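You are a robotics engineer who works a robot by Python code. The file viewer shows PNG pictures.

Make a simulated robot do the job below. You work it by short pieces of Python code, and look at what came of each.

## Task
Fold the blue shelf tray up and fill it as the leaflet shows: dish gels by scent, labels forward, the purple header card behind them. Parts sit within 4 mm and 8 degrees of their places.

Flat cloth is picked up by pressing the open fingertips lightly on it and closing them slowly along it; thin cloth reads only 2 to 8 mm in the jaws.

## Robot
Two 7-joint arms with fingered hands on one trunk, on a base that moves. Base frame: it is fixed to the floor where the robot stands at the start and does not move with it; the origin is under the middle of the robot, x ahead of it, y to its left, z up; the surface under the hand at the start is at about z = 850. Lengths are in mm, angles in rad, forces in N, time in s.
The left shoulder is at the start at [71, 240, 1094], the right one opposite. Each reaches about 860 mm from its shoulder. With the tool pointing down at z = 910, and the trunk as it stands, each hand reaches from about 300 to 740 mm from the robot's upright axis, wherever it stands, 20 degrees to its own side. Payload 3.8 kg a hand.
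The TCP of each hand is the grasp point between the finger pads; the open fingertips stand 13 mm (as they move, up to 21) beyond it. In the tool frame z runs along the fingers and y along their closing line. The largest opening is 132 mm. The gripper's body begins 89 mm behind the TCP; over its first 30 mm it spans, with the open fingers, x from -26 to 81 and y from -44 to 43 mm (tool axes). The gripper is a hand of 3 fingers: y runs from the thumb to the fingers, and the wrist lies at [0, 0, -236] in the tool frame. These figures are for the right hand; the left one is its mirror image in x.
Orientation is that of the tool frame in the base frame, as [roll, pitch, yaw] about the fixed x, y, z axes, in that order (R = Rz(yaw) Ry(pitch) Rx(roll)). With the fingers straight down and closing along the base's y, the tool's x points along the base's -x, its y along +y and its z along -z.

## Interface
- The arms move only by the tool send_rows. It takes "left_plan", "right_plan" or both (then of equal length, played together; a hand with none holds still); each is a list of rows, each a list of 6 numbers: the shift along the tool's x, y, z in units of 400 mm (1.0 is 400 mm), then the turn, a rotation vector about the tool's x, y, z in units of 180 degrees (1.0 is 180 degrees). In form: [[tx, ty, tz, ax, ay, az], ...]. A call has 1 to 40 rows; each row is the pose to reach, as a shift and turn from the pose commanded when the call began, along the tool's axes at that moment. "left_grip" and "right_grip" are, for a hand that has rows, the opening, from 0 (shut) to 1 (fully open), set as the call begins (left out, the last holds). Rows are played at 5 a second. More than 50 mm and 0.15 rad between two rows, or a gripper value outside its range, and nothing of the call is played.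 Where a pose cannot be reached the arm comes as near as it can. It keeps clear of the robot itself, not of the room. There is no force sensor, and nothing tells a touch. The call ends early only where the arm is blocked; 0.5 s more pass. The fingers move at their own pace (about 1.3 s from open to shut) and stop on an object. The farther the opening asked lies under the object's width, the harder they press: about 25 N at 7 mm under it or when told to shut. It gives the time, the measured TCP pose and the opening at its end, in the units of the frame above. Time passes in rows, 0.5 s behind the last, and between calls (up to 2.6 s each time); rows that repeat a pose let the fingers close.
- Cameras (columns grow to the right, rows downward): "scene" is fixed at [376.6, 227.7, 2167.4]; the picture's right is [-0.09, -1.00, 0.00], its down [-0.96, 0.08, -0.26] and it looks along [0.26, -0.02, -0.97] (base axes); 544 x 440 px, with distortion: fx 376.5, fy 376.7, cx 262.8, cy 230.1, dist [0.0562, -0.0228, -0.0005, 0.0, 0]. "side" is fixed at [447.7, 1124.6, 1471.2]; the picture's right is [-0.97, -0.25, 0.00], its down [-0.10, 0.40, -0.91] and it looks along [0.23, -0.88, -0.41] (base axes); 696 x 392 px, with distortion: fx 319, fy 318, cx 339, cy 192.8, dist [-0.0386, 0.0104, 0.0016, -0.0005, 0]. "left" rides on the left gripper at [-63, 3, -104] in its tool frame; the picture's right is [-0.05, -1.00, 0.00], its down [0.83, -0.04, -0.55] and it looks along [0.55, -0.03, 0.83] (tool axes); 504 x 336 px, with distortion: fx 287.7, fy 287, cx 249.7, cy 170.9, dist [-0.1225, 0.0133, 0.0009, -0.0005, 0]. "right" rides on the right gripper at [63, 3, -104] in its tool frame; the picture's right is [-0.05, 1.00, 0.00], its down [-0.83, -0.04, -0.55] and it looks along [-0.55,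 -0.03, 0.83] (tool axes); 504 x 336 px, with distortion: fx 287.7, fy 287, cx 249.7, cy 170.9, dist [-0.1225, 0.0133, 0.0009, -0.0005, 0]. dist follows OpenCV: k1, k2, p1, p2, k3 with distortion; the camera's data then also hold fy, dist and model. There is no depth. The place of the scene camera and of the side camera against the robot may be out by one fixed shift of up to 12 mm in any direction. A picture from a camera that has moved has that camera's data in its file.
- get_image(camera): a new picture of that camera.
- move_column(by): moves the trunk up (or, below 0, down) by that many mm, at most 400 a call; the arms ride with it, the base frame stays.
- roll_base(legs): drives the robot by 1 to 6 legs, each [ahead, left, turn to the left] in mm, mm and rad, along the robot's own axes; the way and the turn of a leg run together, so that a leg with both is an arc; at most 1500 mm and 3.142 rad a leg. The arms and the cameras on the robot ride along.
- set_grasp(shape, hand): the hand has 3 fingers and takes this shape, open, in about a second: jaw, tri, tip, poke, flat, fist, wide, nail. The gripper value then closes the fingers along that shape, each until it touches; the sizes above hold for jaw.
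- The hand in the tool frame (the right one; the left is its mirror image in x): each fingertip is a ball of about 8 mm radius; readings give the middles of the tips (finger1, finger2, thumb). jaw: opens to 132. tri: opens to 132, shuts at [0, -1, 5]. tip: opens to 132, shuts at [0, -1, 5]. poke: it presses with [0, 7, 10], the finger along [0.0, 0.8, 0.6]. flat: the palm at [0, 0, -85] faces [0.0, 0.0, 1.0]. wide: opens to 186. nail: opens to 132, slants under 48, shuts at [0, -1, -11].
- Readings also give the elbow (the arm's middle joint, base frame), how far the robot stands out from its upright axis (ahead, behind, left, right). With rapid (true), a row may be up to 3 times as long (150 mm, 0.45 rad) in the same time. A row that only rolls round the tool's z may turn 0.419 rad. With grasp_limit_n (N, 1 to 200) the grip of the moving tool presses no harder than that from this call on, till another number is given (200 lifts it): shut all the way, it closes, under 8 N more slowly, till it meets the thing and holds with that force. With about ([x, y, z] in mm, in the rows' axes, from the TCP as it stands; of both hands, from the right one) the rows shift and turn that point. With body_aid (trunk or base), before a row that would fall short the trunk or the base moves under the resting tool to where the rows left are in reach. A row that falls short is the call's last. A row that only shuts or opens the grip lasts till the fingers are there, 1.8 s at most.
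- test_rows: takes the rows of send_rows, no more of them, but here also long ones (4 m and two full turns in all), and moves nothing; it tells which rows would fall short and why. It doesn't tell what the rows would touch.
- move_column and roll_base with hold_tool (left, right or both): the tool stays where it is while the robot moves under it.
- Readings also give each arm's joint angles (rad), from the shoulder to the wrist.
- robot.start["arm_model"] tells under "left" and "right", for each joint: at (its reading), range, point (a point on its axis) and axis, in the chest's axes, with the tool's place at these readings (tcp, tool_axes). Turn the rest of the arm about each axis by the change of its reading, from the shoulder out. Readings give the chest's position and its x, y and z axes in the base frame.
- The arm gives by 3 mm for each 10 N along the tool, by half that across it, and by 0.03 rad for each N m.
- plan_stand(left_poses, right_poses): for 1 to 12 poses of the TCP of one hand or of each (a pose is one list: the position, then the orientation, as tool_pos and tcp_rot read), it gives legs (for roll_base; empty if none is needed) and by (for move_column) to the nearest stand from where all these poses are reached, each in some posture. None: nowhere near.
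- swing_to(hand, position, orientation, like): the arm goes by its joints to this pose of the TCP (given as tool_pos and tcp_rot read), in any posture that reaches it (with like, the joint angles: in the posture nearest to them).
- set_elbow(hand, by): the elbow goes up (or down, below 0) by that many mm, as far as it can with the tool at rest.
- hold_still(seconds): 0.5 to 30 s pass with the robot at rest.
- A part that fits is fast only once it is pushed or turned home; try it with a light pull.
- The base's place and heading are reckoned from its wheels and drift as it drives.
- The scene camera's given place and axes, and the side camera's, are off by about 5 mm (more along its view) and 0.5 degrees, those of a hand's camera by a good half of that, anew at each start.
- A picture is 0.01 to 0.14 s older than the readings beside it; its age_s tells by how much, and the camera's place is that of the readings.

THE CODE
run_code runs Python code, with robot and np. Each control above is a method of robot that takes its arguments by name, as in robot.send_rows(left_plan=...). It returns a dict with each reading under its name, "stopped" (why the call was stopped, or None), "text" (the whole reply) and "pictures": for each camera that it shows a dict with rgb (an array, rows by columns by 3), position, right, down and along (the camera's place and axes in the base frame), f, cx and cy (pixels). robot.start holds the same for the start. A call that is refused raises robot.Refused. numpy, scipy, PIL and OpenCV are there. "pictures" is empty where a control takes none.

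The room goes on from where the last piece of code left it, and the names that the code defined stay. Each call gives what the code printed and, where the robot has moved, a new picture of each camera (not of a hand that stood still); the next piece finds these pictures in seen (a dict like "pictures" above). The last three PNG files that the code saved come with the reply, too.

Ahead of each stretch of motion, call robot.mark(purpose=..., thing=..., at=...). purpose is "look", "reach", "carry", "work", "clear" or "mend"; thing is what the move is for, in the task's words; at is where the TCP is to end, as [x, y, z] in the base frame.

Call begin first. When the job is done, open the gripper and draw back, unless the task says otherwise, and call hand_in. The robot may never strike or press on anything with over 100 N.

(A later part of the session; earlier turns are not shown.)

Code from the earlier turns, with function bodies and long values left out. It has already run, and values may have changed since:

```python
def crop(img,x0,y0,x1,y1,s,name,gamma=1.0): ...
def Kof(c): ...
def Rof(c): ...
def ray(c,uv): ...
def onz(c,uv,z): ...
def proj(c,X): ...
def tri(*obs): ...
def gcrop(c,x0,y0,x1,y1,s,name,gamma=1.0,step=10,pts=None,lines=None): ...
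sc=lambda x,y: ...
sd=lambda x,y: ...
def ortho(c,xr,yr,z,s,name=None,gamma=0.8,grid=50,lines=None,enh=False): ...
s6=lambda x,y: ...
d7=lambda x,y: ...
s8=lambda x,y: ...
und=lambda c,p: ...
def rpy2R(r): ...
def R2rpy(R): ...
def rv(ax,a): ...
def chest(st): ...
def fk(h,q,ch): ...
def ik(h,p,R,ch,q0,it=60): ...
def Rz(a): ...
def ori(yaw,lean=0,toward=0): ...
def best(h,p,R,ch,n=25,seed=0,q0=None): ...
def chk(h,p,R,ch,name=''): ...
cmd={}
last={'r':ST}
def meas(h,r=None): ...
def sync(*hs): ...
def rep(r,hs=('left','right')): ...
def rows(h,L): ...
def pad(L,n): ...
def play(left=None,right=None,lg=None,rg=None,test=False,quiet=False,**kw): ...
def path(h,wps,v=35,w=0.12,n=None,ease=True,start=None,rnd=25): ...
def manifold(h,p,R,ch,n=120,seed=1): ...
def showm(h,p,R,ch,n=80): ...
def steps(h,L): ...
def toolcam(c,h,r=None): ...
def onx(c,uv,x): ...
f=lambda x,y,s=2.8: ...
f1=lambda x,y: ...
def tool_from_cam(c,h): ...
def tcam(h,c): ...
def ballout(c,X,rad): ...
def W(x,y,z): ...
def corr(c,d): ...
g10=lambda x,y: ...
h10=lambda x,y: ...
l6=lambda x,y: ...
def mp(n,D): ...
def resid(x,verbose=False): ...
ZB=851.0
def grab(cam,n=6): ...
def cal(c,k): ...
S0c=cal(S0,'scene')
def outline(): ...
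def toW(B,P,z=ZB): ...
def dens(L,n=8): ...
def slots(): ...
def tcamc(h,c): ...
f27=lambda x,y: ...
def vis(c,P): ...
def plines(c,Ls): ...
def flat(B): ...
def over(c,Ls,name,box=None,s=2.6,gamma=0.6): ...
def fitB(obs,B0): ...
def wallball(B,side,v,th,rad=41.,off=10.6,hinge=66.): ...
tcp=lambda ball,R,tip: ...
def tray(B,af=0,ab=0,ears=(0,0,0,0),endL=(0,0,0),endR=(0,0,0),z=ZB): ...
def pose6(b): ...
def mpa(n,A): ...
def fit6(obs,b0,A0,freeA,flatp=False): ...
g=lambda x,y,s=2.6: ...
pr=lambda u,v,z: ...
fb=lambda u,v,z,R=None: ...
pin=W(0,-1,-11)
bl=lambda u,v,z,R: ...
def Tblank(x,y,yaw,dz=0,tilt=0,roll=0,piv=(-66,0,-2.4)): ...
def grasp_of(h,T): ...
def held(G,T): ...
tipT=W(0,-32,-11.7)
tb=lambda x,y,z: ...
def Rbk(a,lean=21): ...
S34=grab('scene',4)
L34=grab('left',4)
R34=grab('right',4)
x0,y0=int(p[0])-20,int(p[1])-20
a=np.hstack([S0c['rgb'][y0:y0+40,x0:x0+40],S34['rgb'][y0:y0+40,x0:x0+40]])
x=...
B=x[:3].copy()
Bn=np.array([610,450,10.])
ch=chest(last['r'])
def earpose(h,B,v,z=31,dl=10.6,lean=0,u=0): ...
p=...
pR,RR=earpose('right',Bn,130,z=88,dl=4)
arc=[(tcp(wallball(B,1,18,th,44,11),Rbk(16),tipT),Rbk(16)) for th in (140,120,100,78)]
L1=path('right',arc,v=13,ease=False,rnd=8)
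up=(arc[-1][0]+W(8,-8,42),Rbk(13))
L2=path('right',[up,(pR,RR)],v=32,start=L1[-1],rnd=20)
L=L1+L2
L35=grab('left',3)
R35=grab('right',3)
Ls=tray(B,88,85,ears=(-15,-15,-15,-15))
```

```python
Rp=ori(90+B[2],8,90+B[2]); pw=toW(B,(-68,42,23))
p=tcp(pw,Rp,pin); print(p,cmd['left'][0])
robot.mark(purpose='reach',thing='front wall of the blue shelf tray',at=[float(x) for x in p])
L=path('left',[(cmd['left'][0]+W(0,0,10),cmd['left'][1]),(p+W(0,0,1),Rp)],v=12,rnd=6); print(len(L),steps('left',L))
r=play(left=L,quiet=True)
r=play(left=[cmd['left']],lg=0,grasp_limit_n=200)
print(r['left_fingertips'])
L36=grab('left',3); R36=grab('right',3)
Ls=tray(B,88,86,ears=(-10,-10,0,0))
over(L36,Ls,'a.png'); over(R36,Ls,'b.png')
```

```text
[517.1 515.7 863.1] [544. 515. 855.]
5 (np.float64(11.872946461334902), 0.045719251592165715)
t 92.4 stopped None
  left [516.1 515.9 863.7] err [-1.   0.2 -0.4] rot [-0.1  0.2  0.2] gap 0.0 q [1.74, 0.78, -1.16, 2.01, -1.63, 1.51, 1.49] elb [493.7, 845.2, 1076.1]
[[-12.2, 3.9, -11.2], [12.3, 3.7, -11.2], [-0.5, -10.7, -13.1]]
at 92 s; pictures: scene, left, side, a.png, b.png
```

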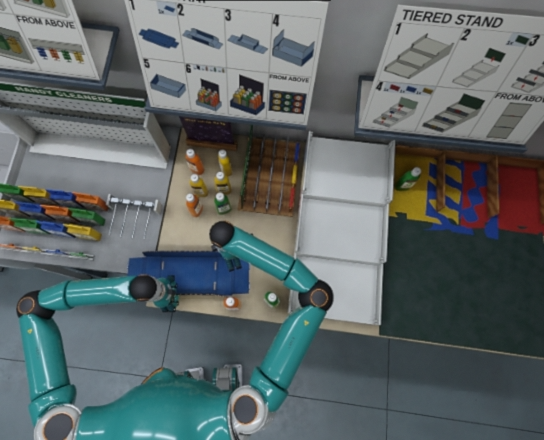

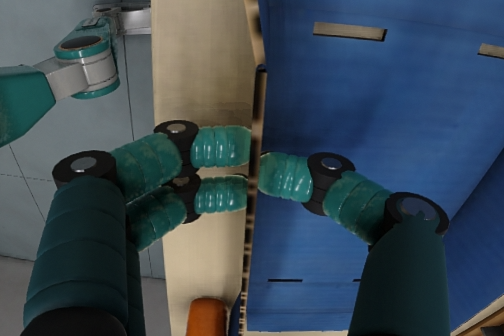

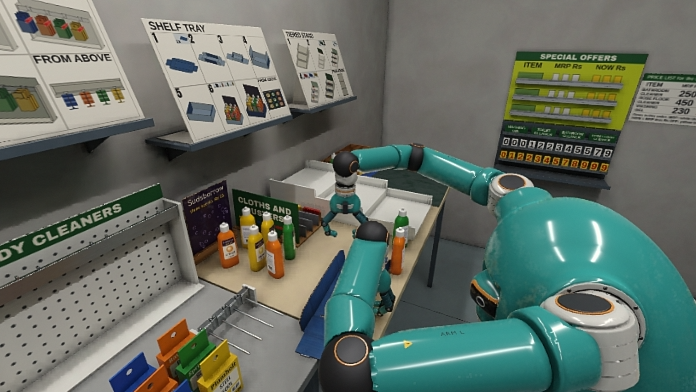

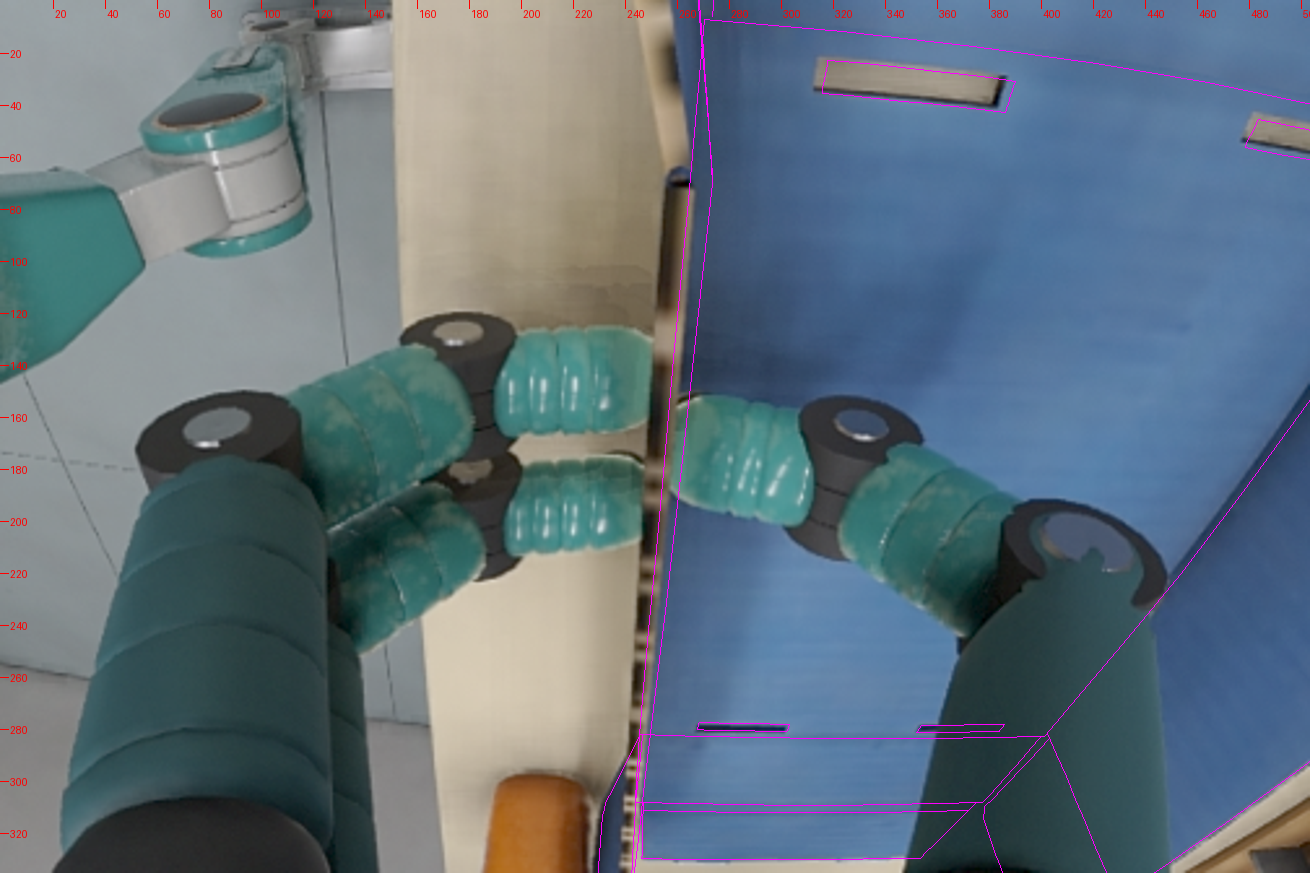

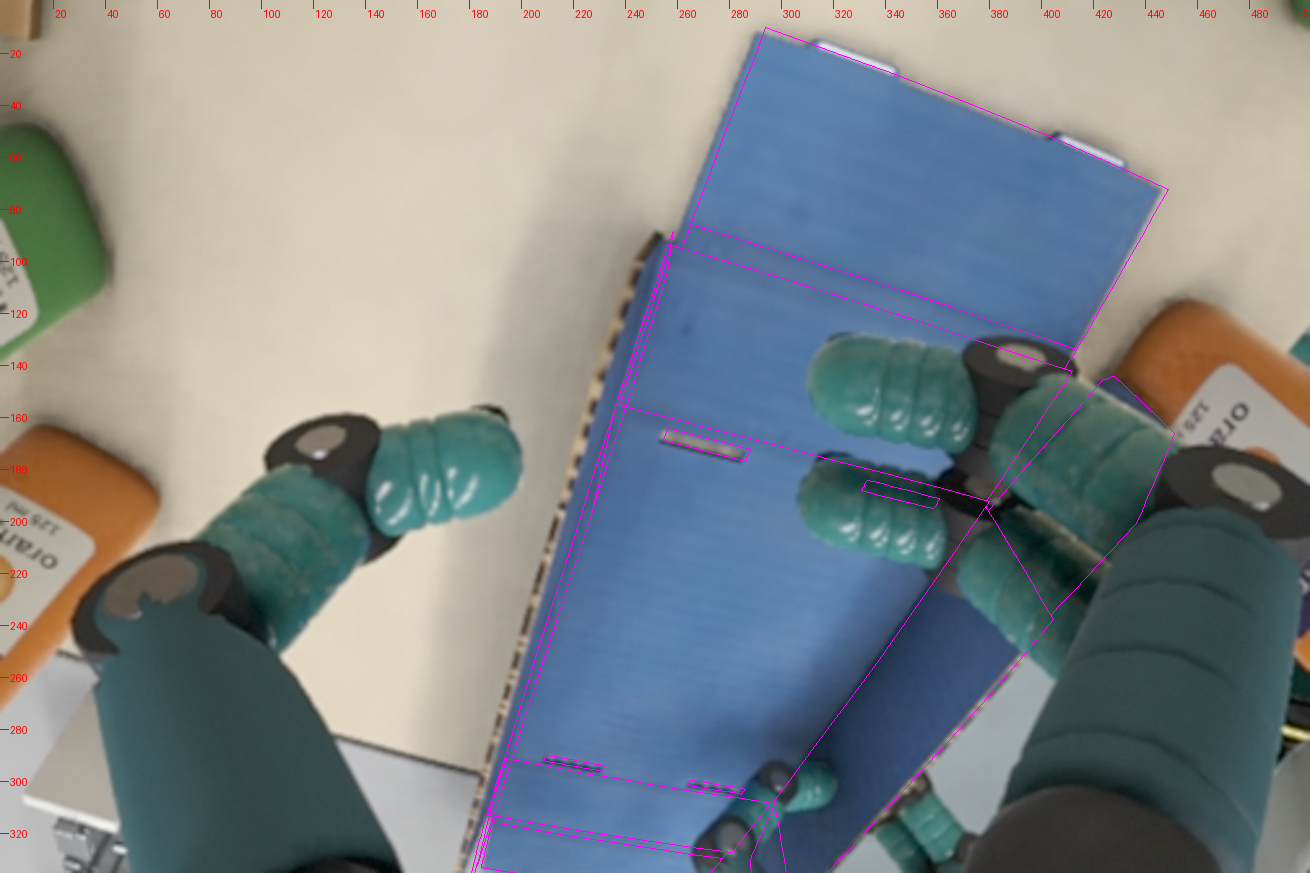

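```python
T=Tblank(*B); G=grasp_of('left',T)
pR,RR=earpose('right',Bn,130,z=31,dl=4)
robot.mark(purpose='reach',thing='right ears of the blue shelf tray',at=[float(x) for x in pR])
r=robot.set_grasp(shape='wide',hand='right'); print(r['right_fingertips'],r['right_finger_gap'])
n=9; ss=(1-np.cos(np.pi*np.arange(1,n+1)/n))/2
LL=[held(G,Tblank(*(B+s*(Bn-B)))) for s in ss]
LL.append((LL[-1][0]-W(0,0,2.5),LL[-1][1]))
LR=[cmd['right']]*6+path('right',[(pR,RR)],n=6)
print(steps('left',LL),steps('right',LR))
robot.mark(purpose='carry',thing='blue shelf tray',at=[float(x) for x in LL[-1][0]])
r=play(left=LL,right=LR)
B=Bn.copy()
L37=grab('left',3); R37=grab('right',3)
Ls=tray(B,88,84,ears=(-10,-10,0,0))
over(L37,Ls,'a.png'); over(R37,Ls,'b.png')
```

```text
[[12.1, 101.5, -12.0], [-11.7, 101.5, -12.0], [0.2, -99.4, -14.0]] 185.2
(np.float64(7.271254552176465), 0.04801582248080676) (np.float64(13.970588235294144), 2.734412799240406e-17)
t 96.2 stopped None
  left [534.3 477.1 861.9] err [-0.7 -0.8  0.3] rot [ 0.2 -0.1  0.1] gap 0.0 q [1.78, 0.66, -1.18, 1.89, -1.68, 1.52, 1.77] elb [509.3, 804.7, 1072.3]
  right [634.2 315.1 880.7] err [ 0.2 -1.1 -1.3] rot [-0.1 -0.1 -0.2] gap 184.7 q [1.71, 1.12, -1.14, 1.74, 1.58, -1.6, -2.37] elb [452.8, 78.8, 1111.1]
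at 96 s; pictures: scene, right, left, side, a.png, b.png
```

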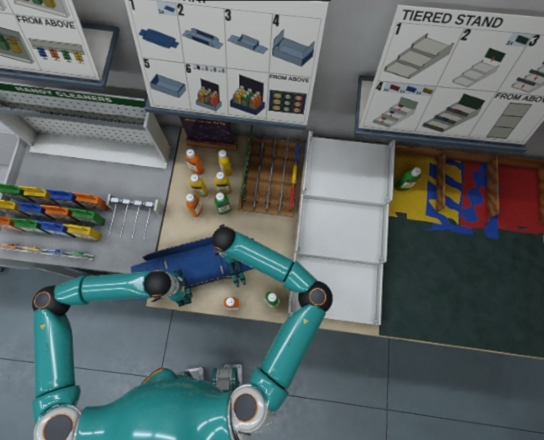

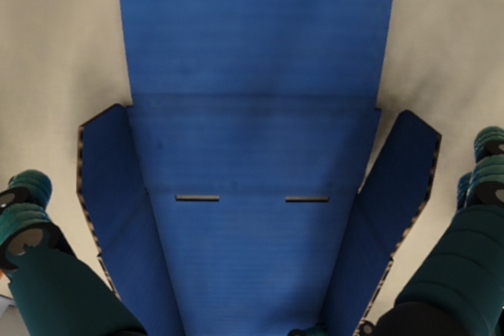

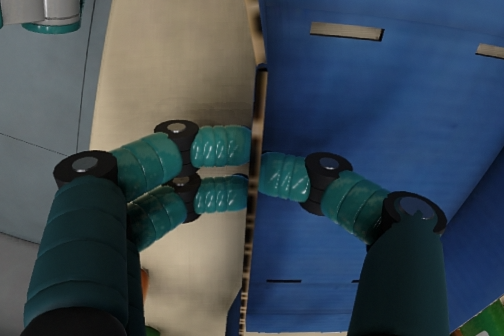

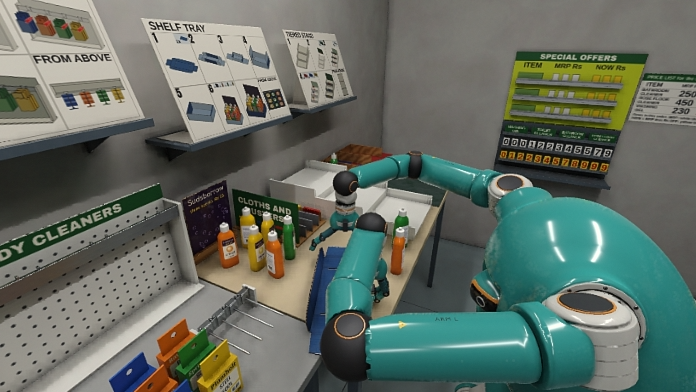

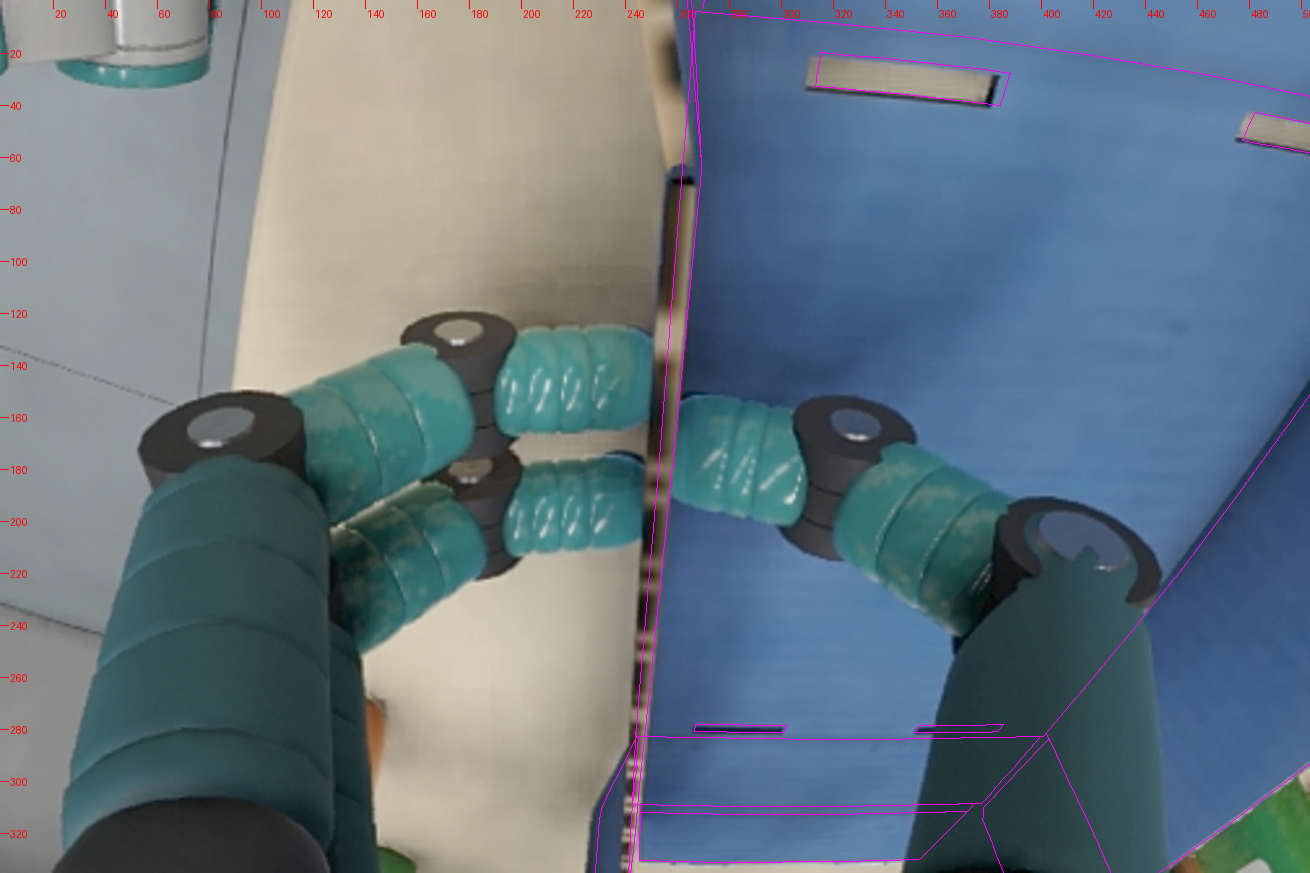

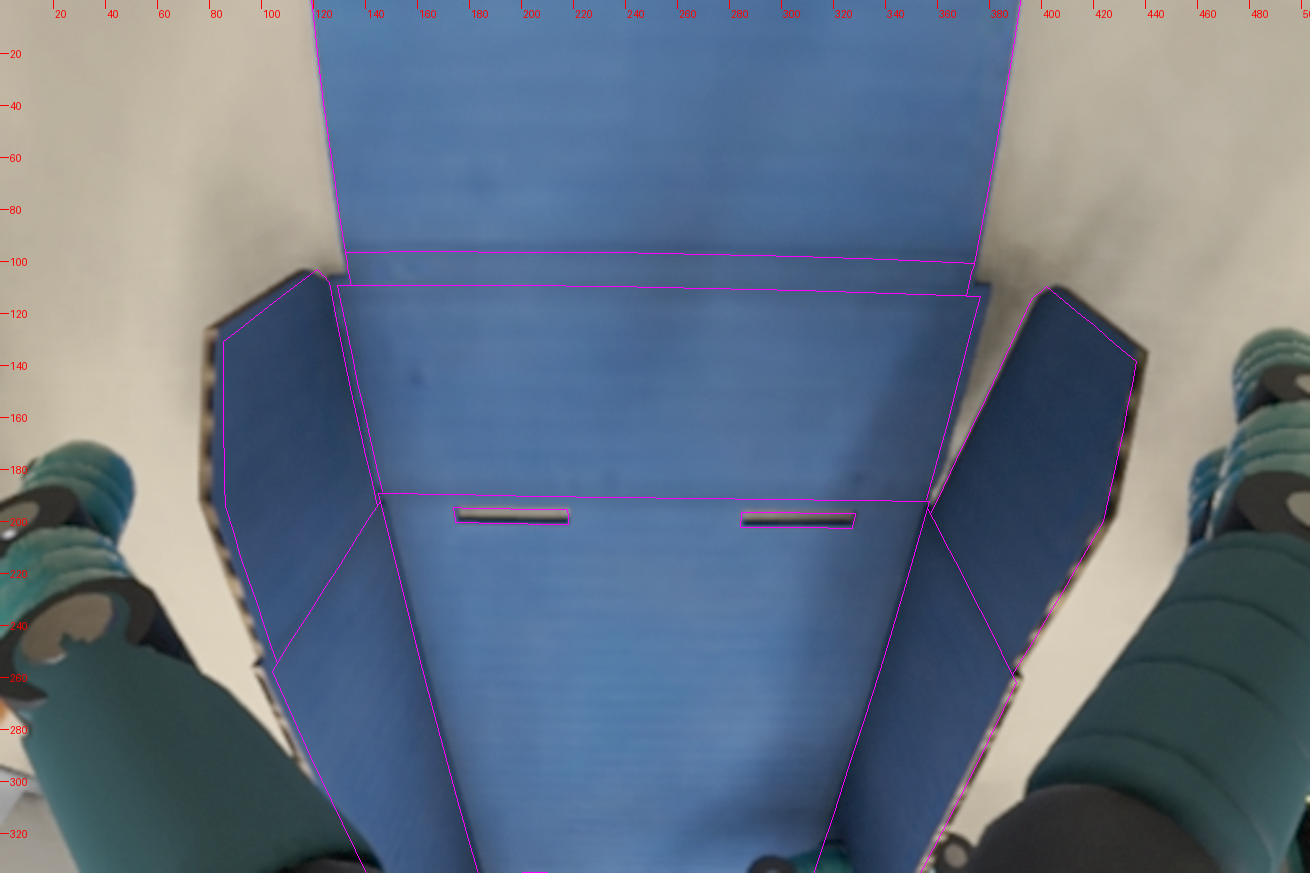

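```python
vs=[130,130,129,126,121,114,106,98,90,82,75,69,64,60,57,56]
dl=[4,5,6,7,8,9,10]+[10.6]*9
LR=[earpose('right',B,v,z=31,dl=d) for v,d in zip(vs,dl)]
robot.mark(purpose='work',thing='right ears of the blue shelf tray',at=[float(x) for x in LR[-1][0]])
r=play(right=LR,rg=48/186); print(r['right_fingertips'])
L38=grab('left',3); R38=grab('right',3)
Ls=tray(B,88,82,ears=(-10,150,0,150))
over(L38,Ls,'a.png'); over(R38,Ls,'b.png')
```

```text
t 100.1 stopped None
  right [622.3 388.1 883.4] err [ 0.5 -1.1  1.4] rot [-0.   0.  -0.2] gap 45.5 q [1.78, 0.95, -1.17, 1.74, 1.57, -1.62, -2.33] elb [479.6, 128.9, 1101.9]
[[12.0, 31.5, 4.8], [-12.2, 31.1, 4.5], [-0.4, -32.0, 3.9]]
at 100 s; pictures: scene, right, side, a.png, b.png
```

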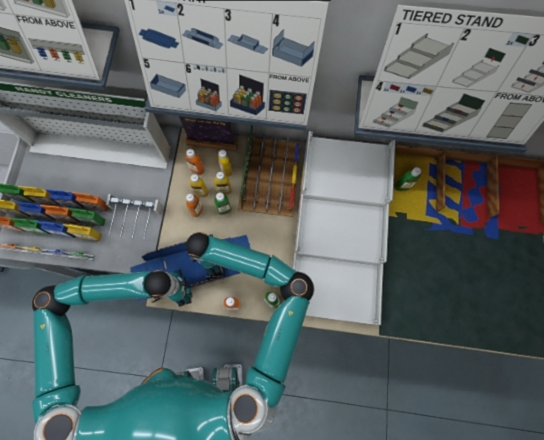

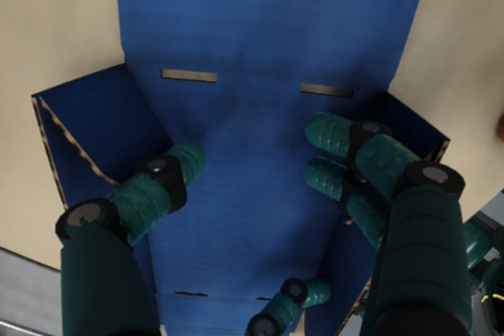

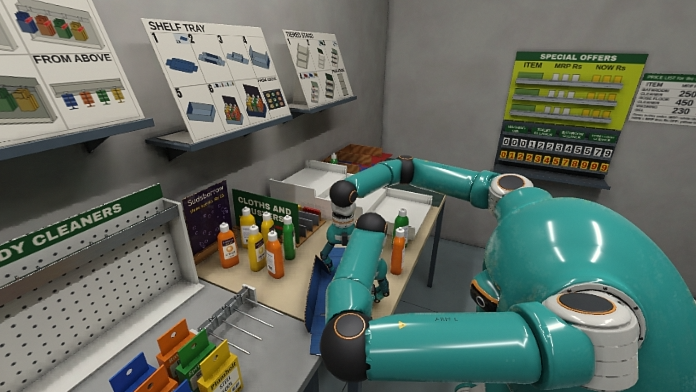

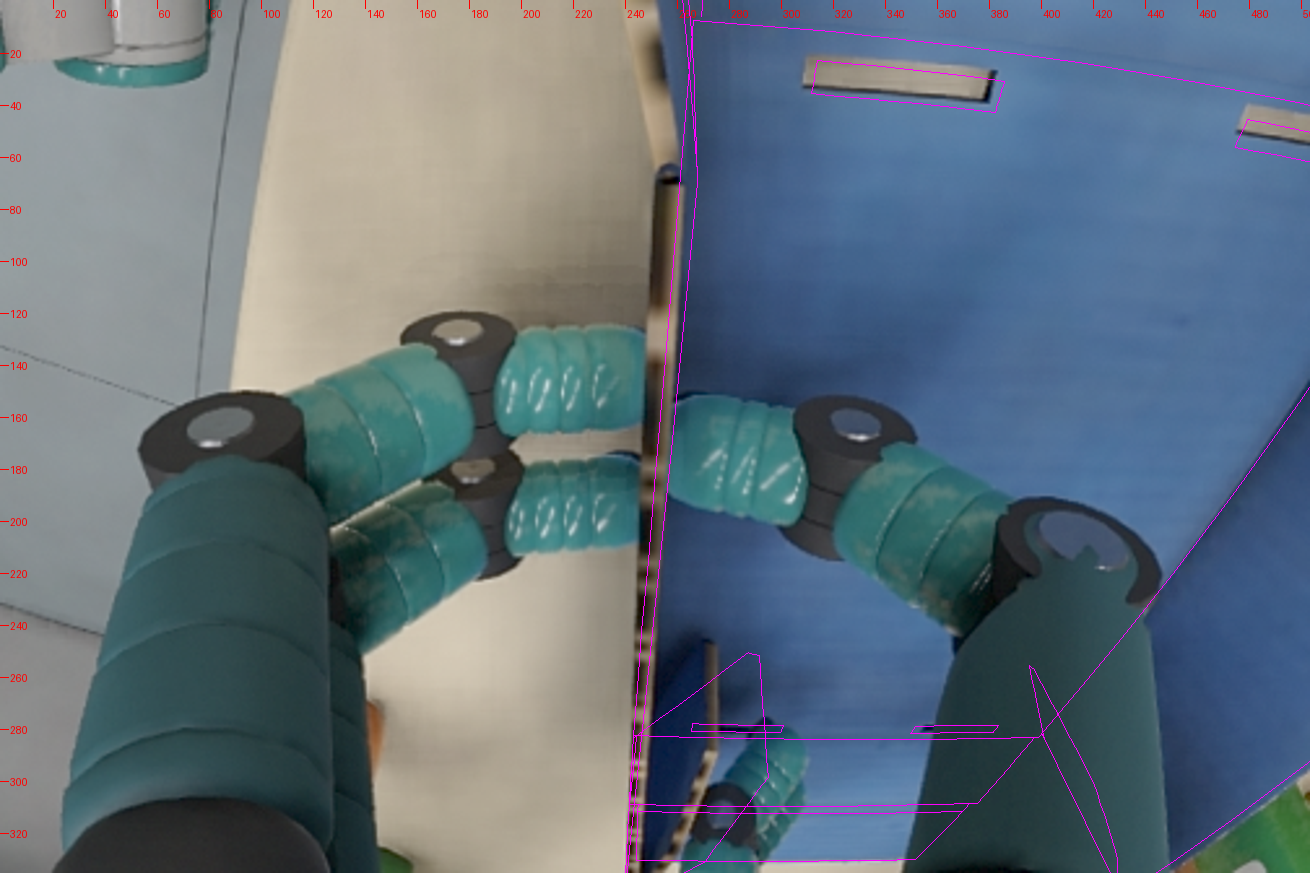

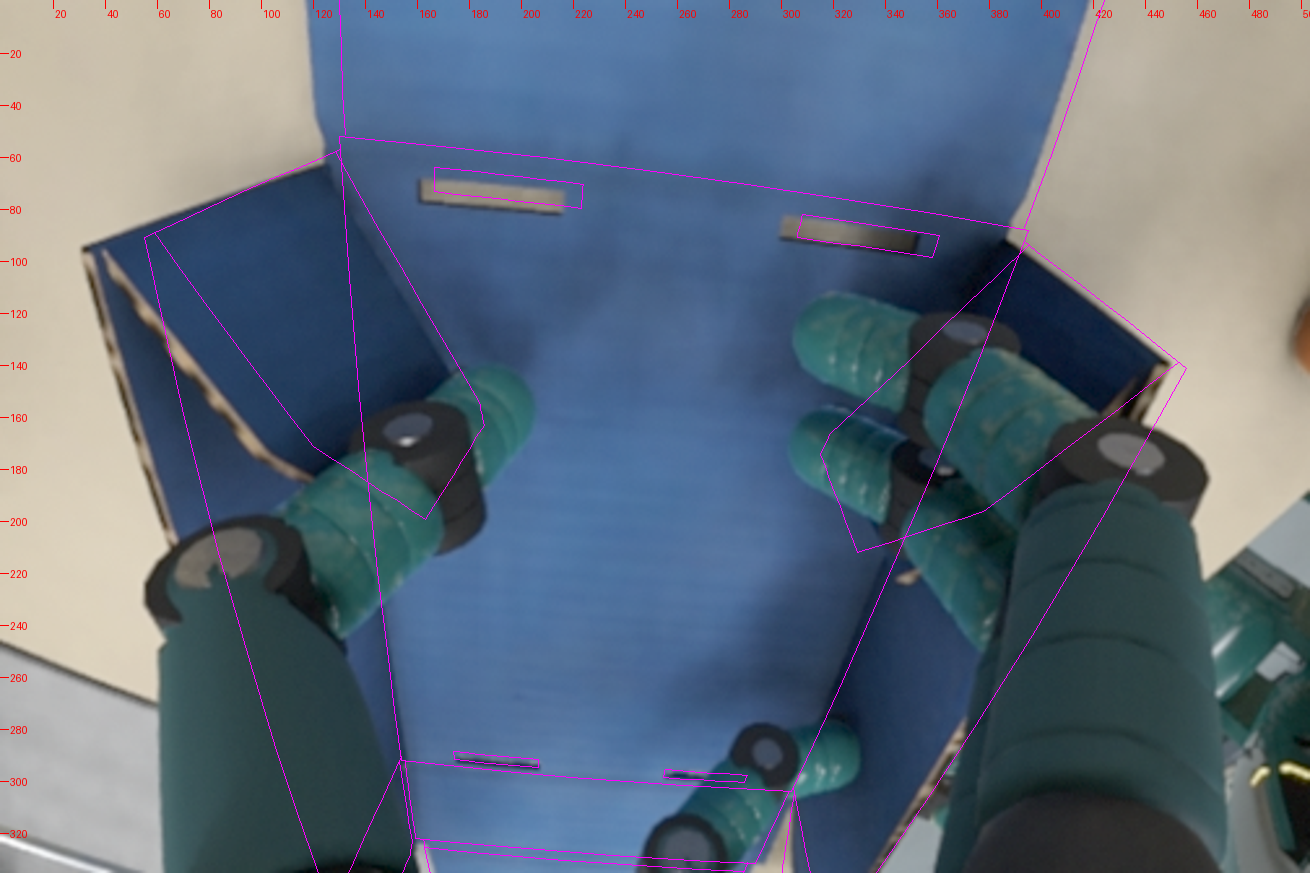

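```python
x=fit6([(R38,{'sBRo':g(421,190),'sBRi':g(565,202),'sFRi':g(781,227),'sFRo':g(919,243),'sBLo':g(455,761),'sBLi':g(538,765),'sFLi':g(665,775)}),(L38,{'sFLo':g(804,71),'sFLi':g(992,85),'sFRo':g(693,727)})],[*B,ZB,0,0],{'F':88,'B':80},[],flatp=True)
B=x[:3].copy()
Rh=ori(90+B[2],6,B[2]-90)
w=[(toW(B,(0,-14,31)),ori(90+B[2],0,0)),(toW(B,(0,-26,22)),Rh)]
LR=path('right',w,v=13,rnd=5)+[(toW(B,(0,-28,z)),Rh) for z in (17,13,10.5)]
print(len(LR),steps('right',LR))
robot.mark(purpose='reach',thing='floor of the blue shelf tray',at=[float(x) for x in LR[-1][0]])
r=play(right=LR,rg=16/186); print(r['right_fingertips'])
L39=grab('left',3); R39=grab('right',3); S39=grab('scene',3)
Ls=tray(B,88,82,ears=(-10,90,0,90))
over(L39,Ls,'a.png'); over(R39,Ls,'b.png'); ortho(S39,(450,800),(200,700),ZB+48,2.4,'c.png',lines=Ls)
```

```text
fit [610.5, 451.6, 11.3, 851.0, 0.0, -0.0] rms 1.06
10 (np.float64(12.6934985885814), 0.0555470086769474)
t 102.6 stopped None
  right [618.5 425.7 868.1] err [2.5 1.6 6.6] rot [ 0.2  0.  -0.2] gap 17.7 q [1.74, 0.91, -1.16, 1.72, 1.58, -1.53, -2.15] elb [486.5, 135.9, 1090.2]
[[12.0, 15.4, 4.0], [-12.0, 15.0, 5.1], [0.3, -16.5, 3.8]]
at 103 s; pictures: scene, right, side, a.png, b.png, c.png
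```

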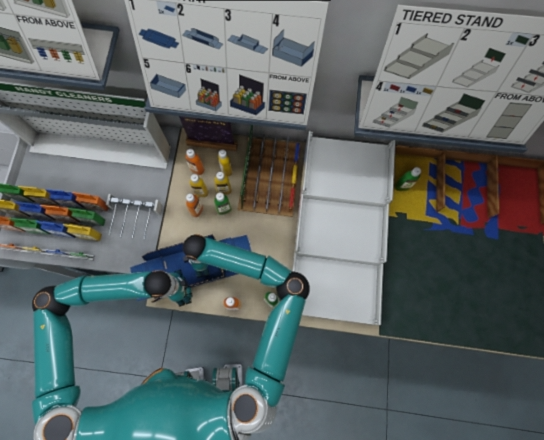

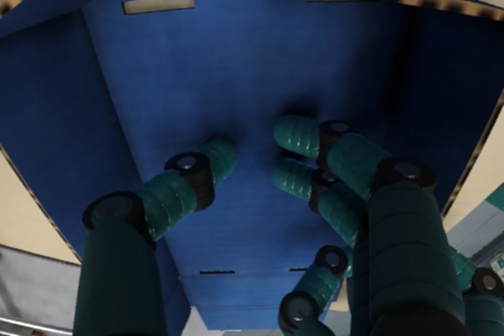

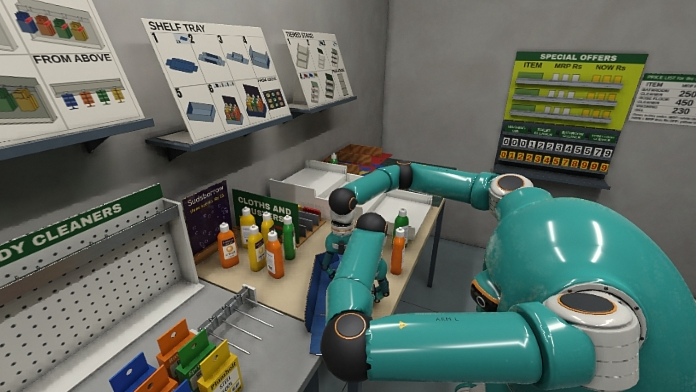

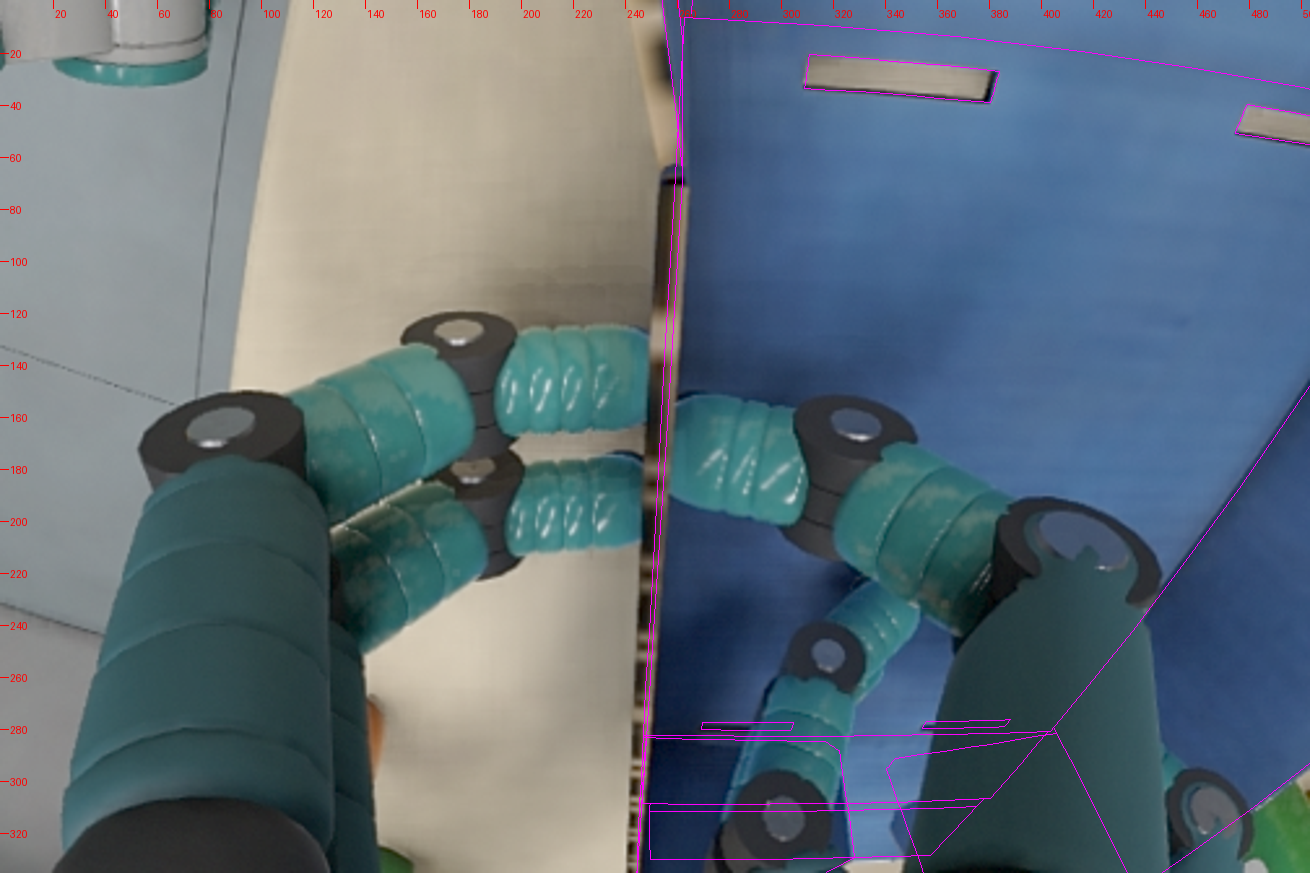

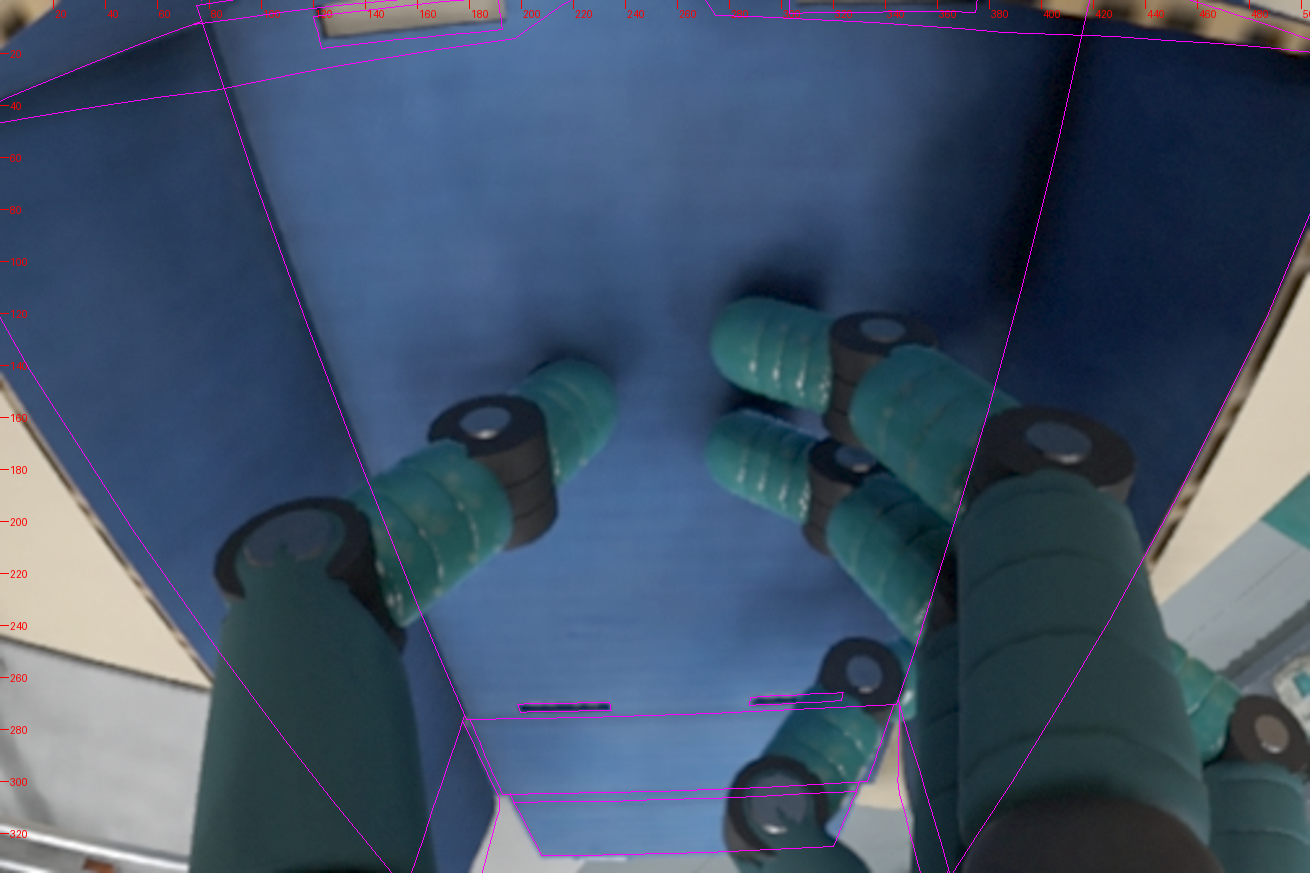

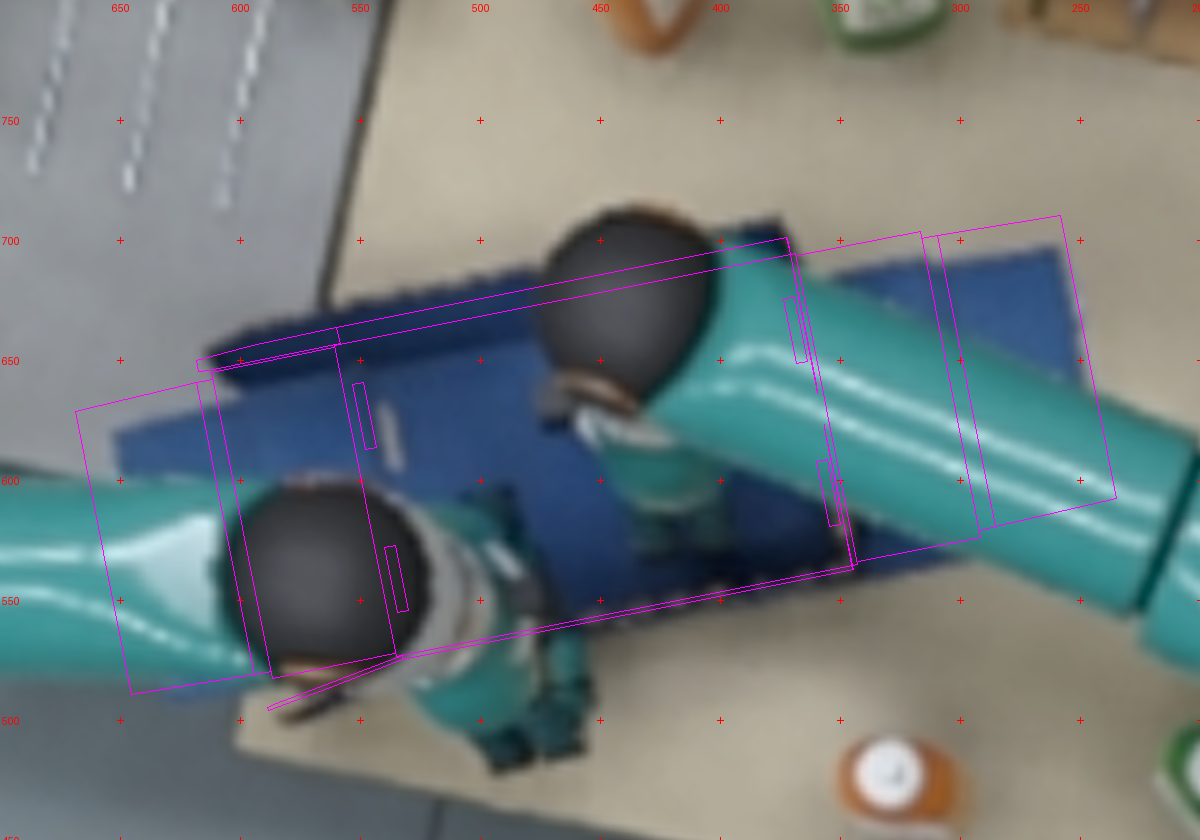

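```python
pU,RU=earpose('left',B,130,z=74,dl=4,u=2)
pD,RD=earpose('left',B,130,z=31,dl=4,u=2)
robot.mark(purpose='reach',thing='left ears of the blue shelf tray',at=[float(x) for x in pD])
p0,R0=cmd['left']
L=[(p0,R0),(p0+W(0,0,2),R0)]; L+=path('left',[(p0+W(-2,10,66),R0),(pU,RU)],v=30,start=L[-1],rnd=18); print(len(L),steps('left',L))
r=play(left=L,lg=40/132,quiet=True)
r=robot.set_grasp(shape='wide',hand='left')
r=play(left=path('left',[(pD,RD)],n=4))
L40=grab('left',3); R40=grab('right',3)
Ls=tray(B,88,77,ears=(-10,90,0,90))
over(L40,Ls,'a.png'); over(R40,Ls,'b.png')
```

```text
10 (np.float64(28.831434134406056), 0.03827031861817132)
t 108.5 stopped None
  left [585.  583.5 881.8] err [-1.3 -1.9 -0.2] rot [ 0.1 -0.3 -0.1] gap 185.9 q [1.77, 0.86, -1.14, 1.82, -1.6, 1.66, 1.47] elb [490.8, 868.4, 1095.2]
at 109 s; pictures: scene, left, side, a.png, b.png
```

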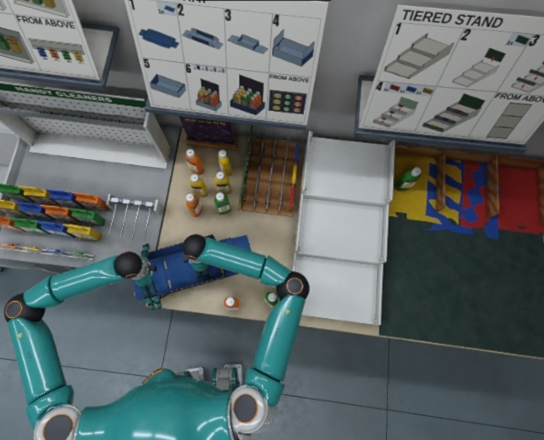

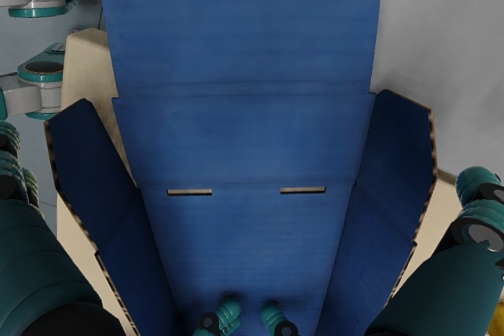

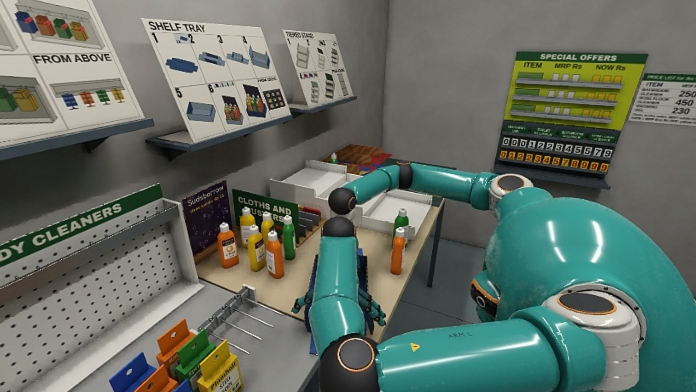

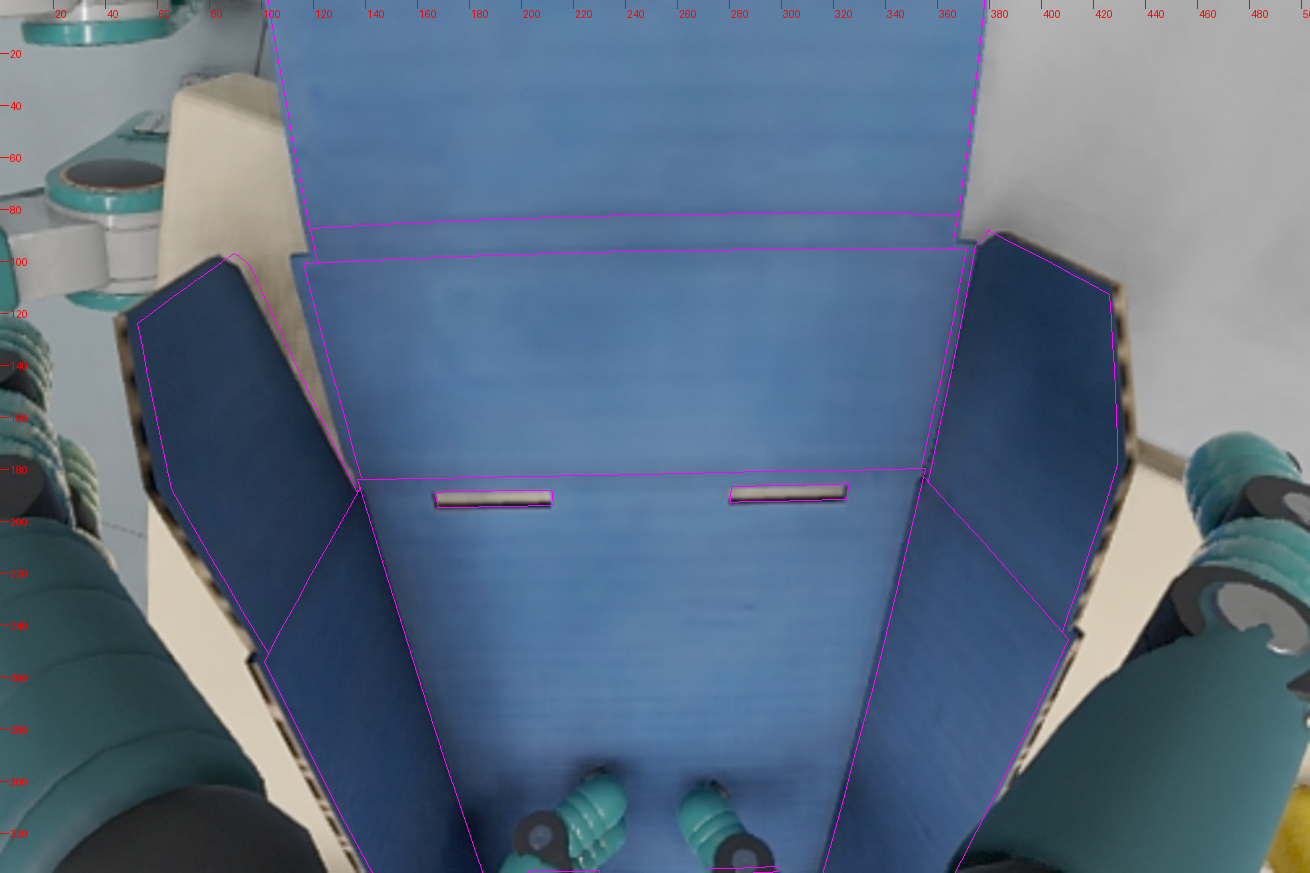

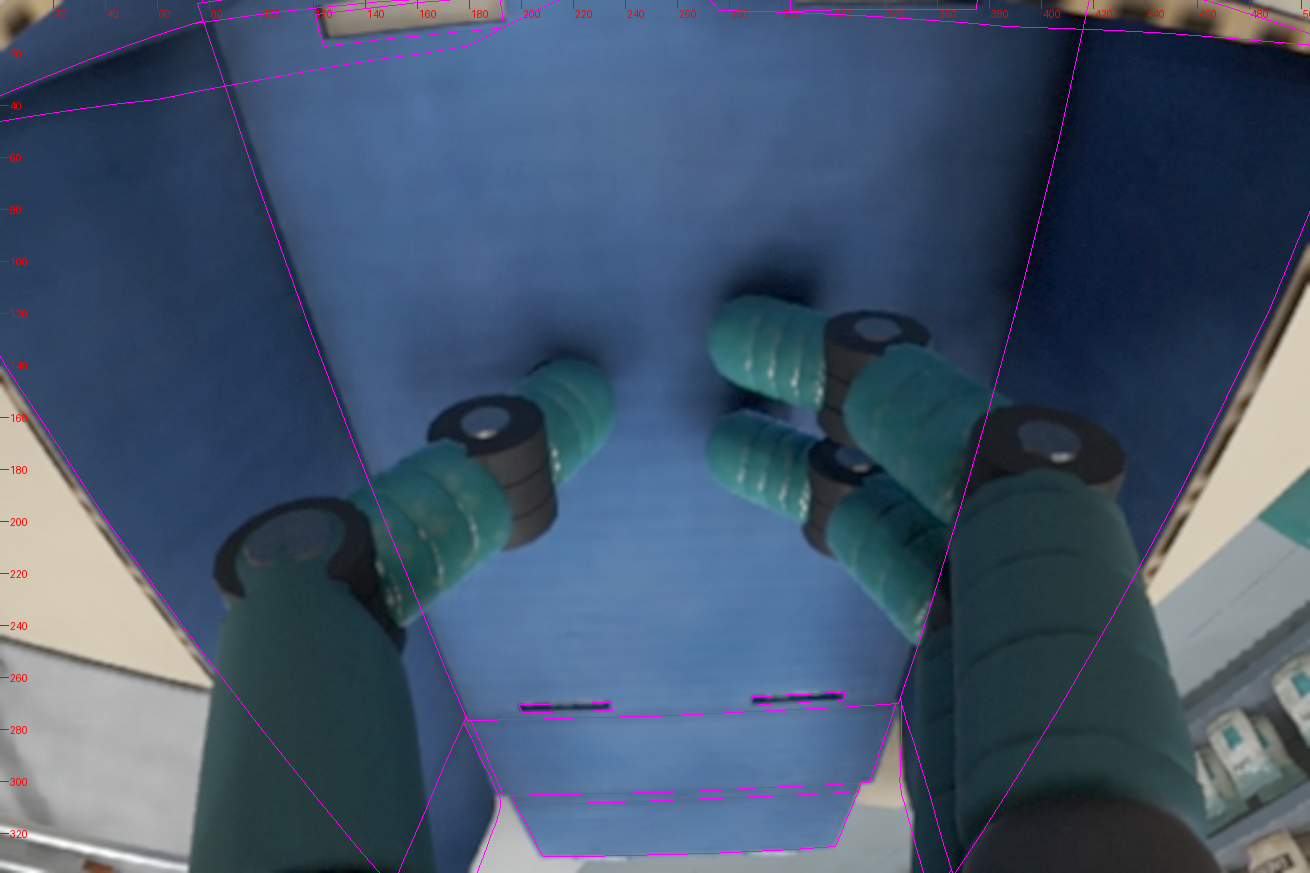

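```python
LL=[earpose('left',B,v,z=30,dl=d,u=1.5) for v,d in zip(vs,dl)]
play(left=LL,test=True)
robot.mark(purpose='work',thing='left ears of the blue shelf tray',at=[float(x) for x in LL[-1][0]])
r=play(left=LL,lg=49/186); print(r['left_fingertips'])
L41=grab('left',3); R41=grab('right',3)
Ls=tray(B,82,72,ears=(155,90,155,90))
over(L41,Ls,'a.png'); over(R41,Ls,'b.png')
```

```text
every row is in reach
left fingertips at the last pose, as now bent (base frame): [[498.0, 523.0, 894.0], [498.0, 499.0, 894.0], [702.0, 514.0, 898.0]]
t 112.0 stopped None
  left [600.1 512.6 881.4] err [-0.9 -0.2  0.4] rot [ 0.2 -0.3  0.1] gap 48.2 q [1.85, 0.65, -1.19, 1.62, -1.61, 1.65, 1.38] elb [510.2, 796.8, 1098.5]
[[-12.1, 33.5, 4.9], [12.9, 31.5, 4.9], [0.2, -34.3, 5.5]]
at 112 s; pictures: scene, left, side, a.png, b.png
```

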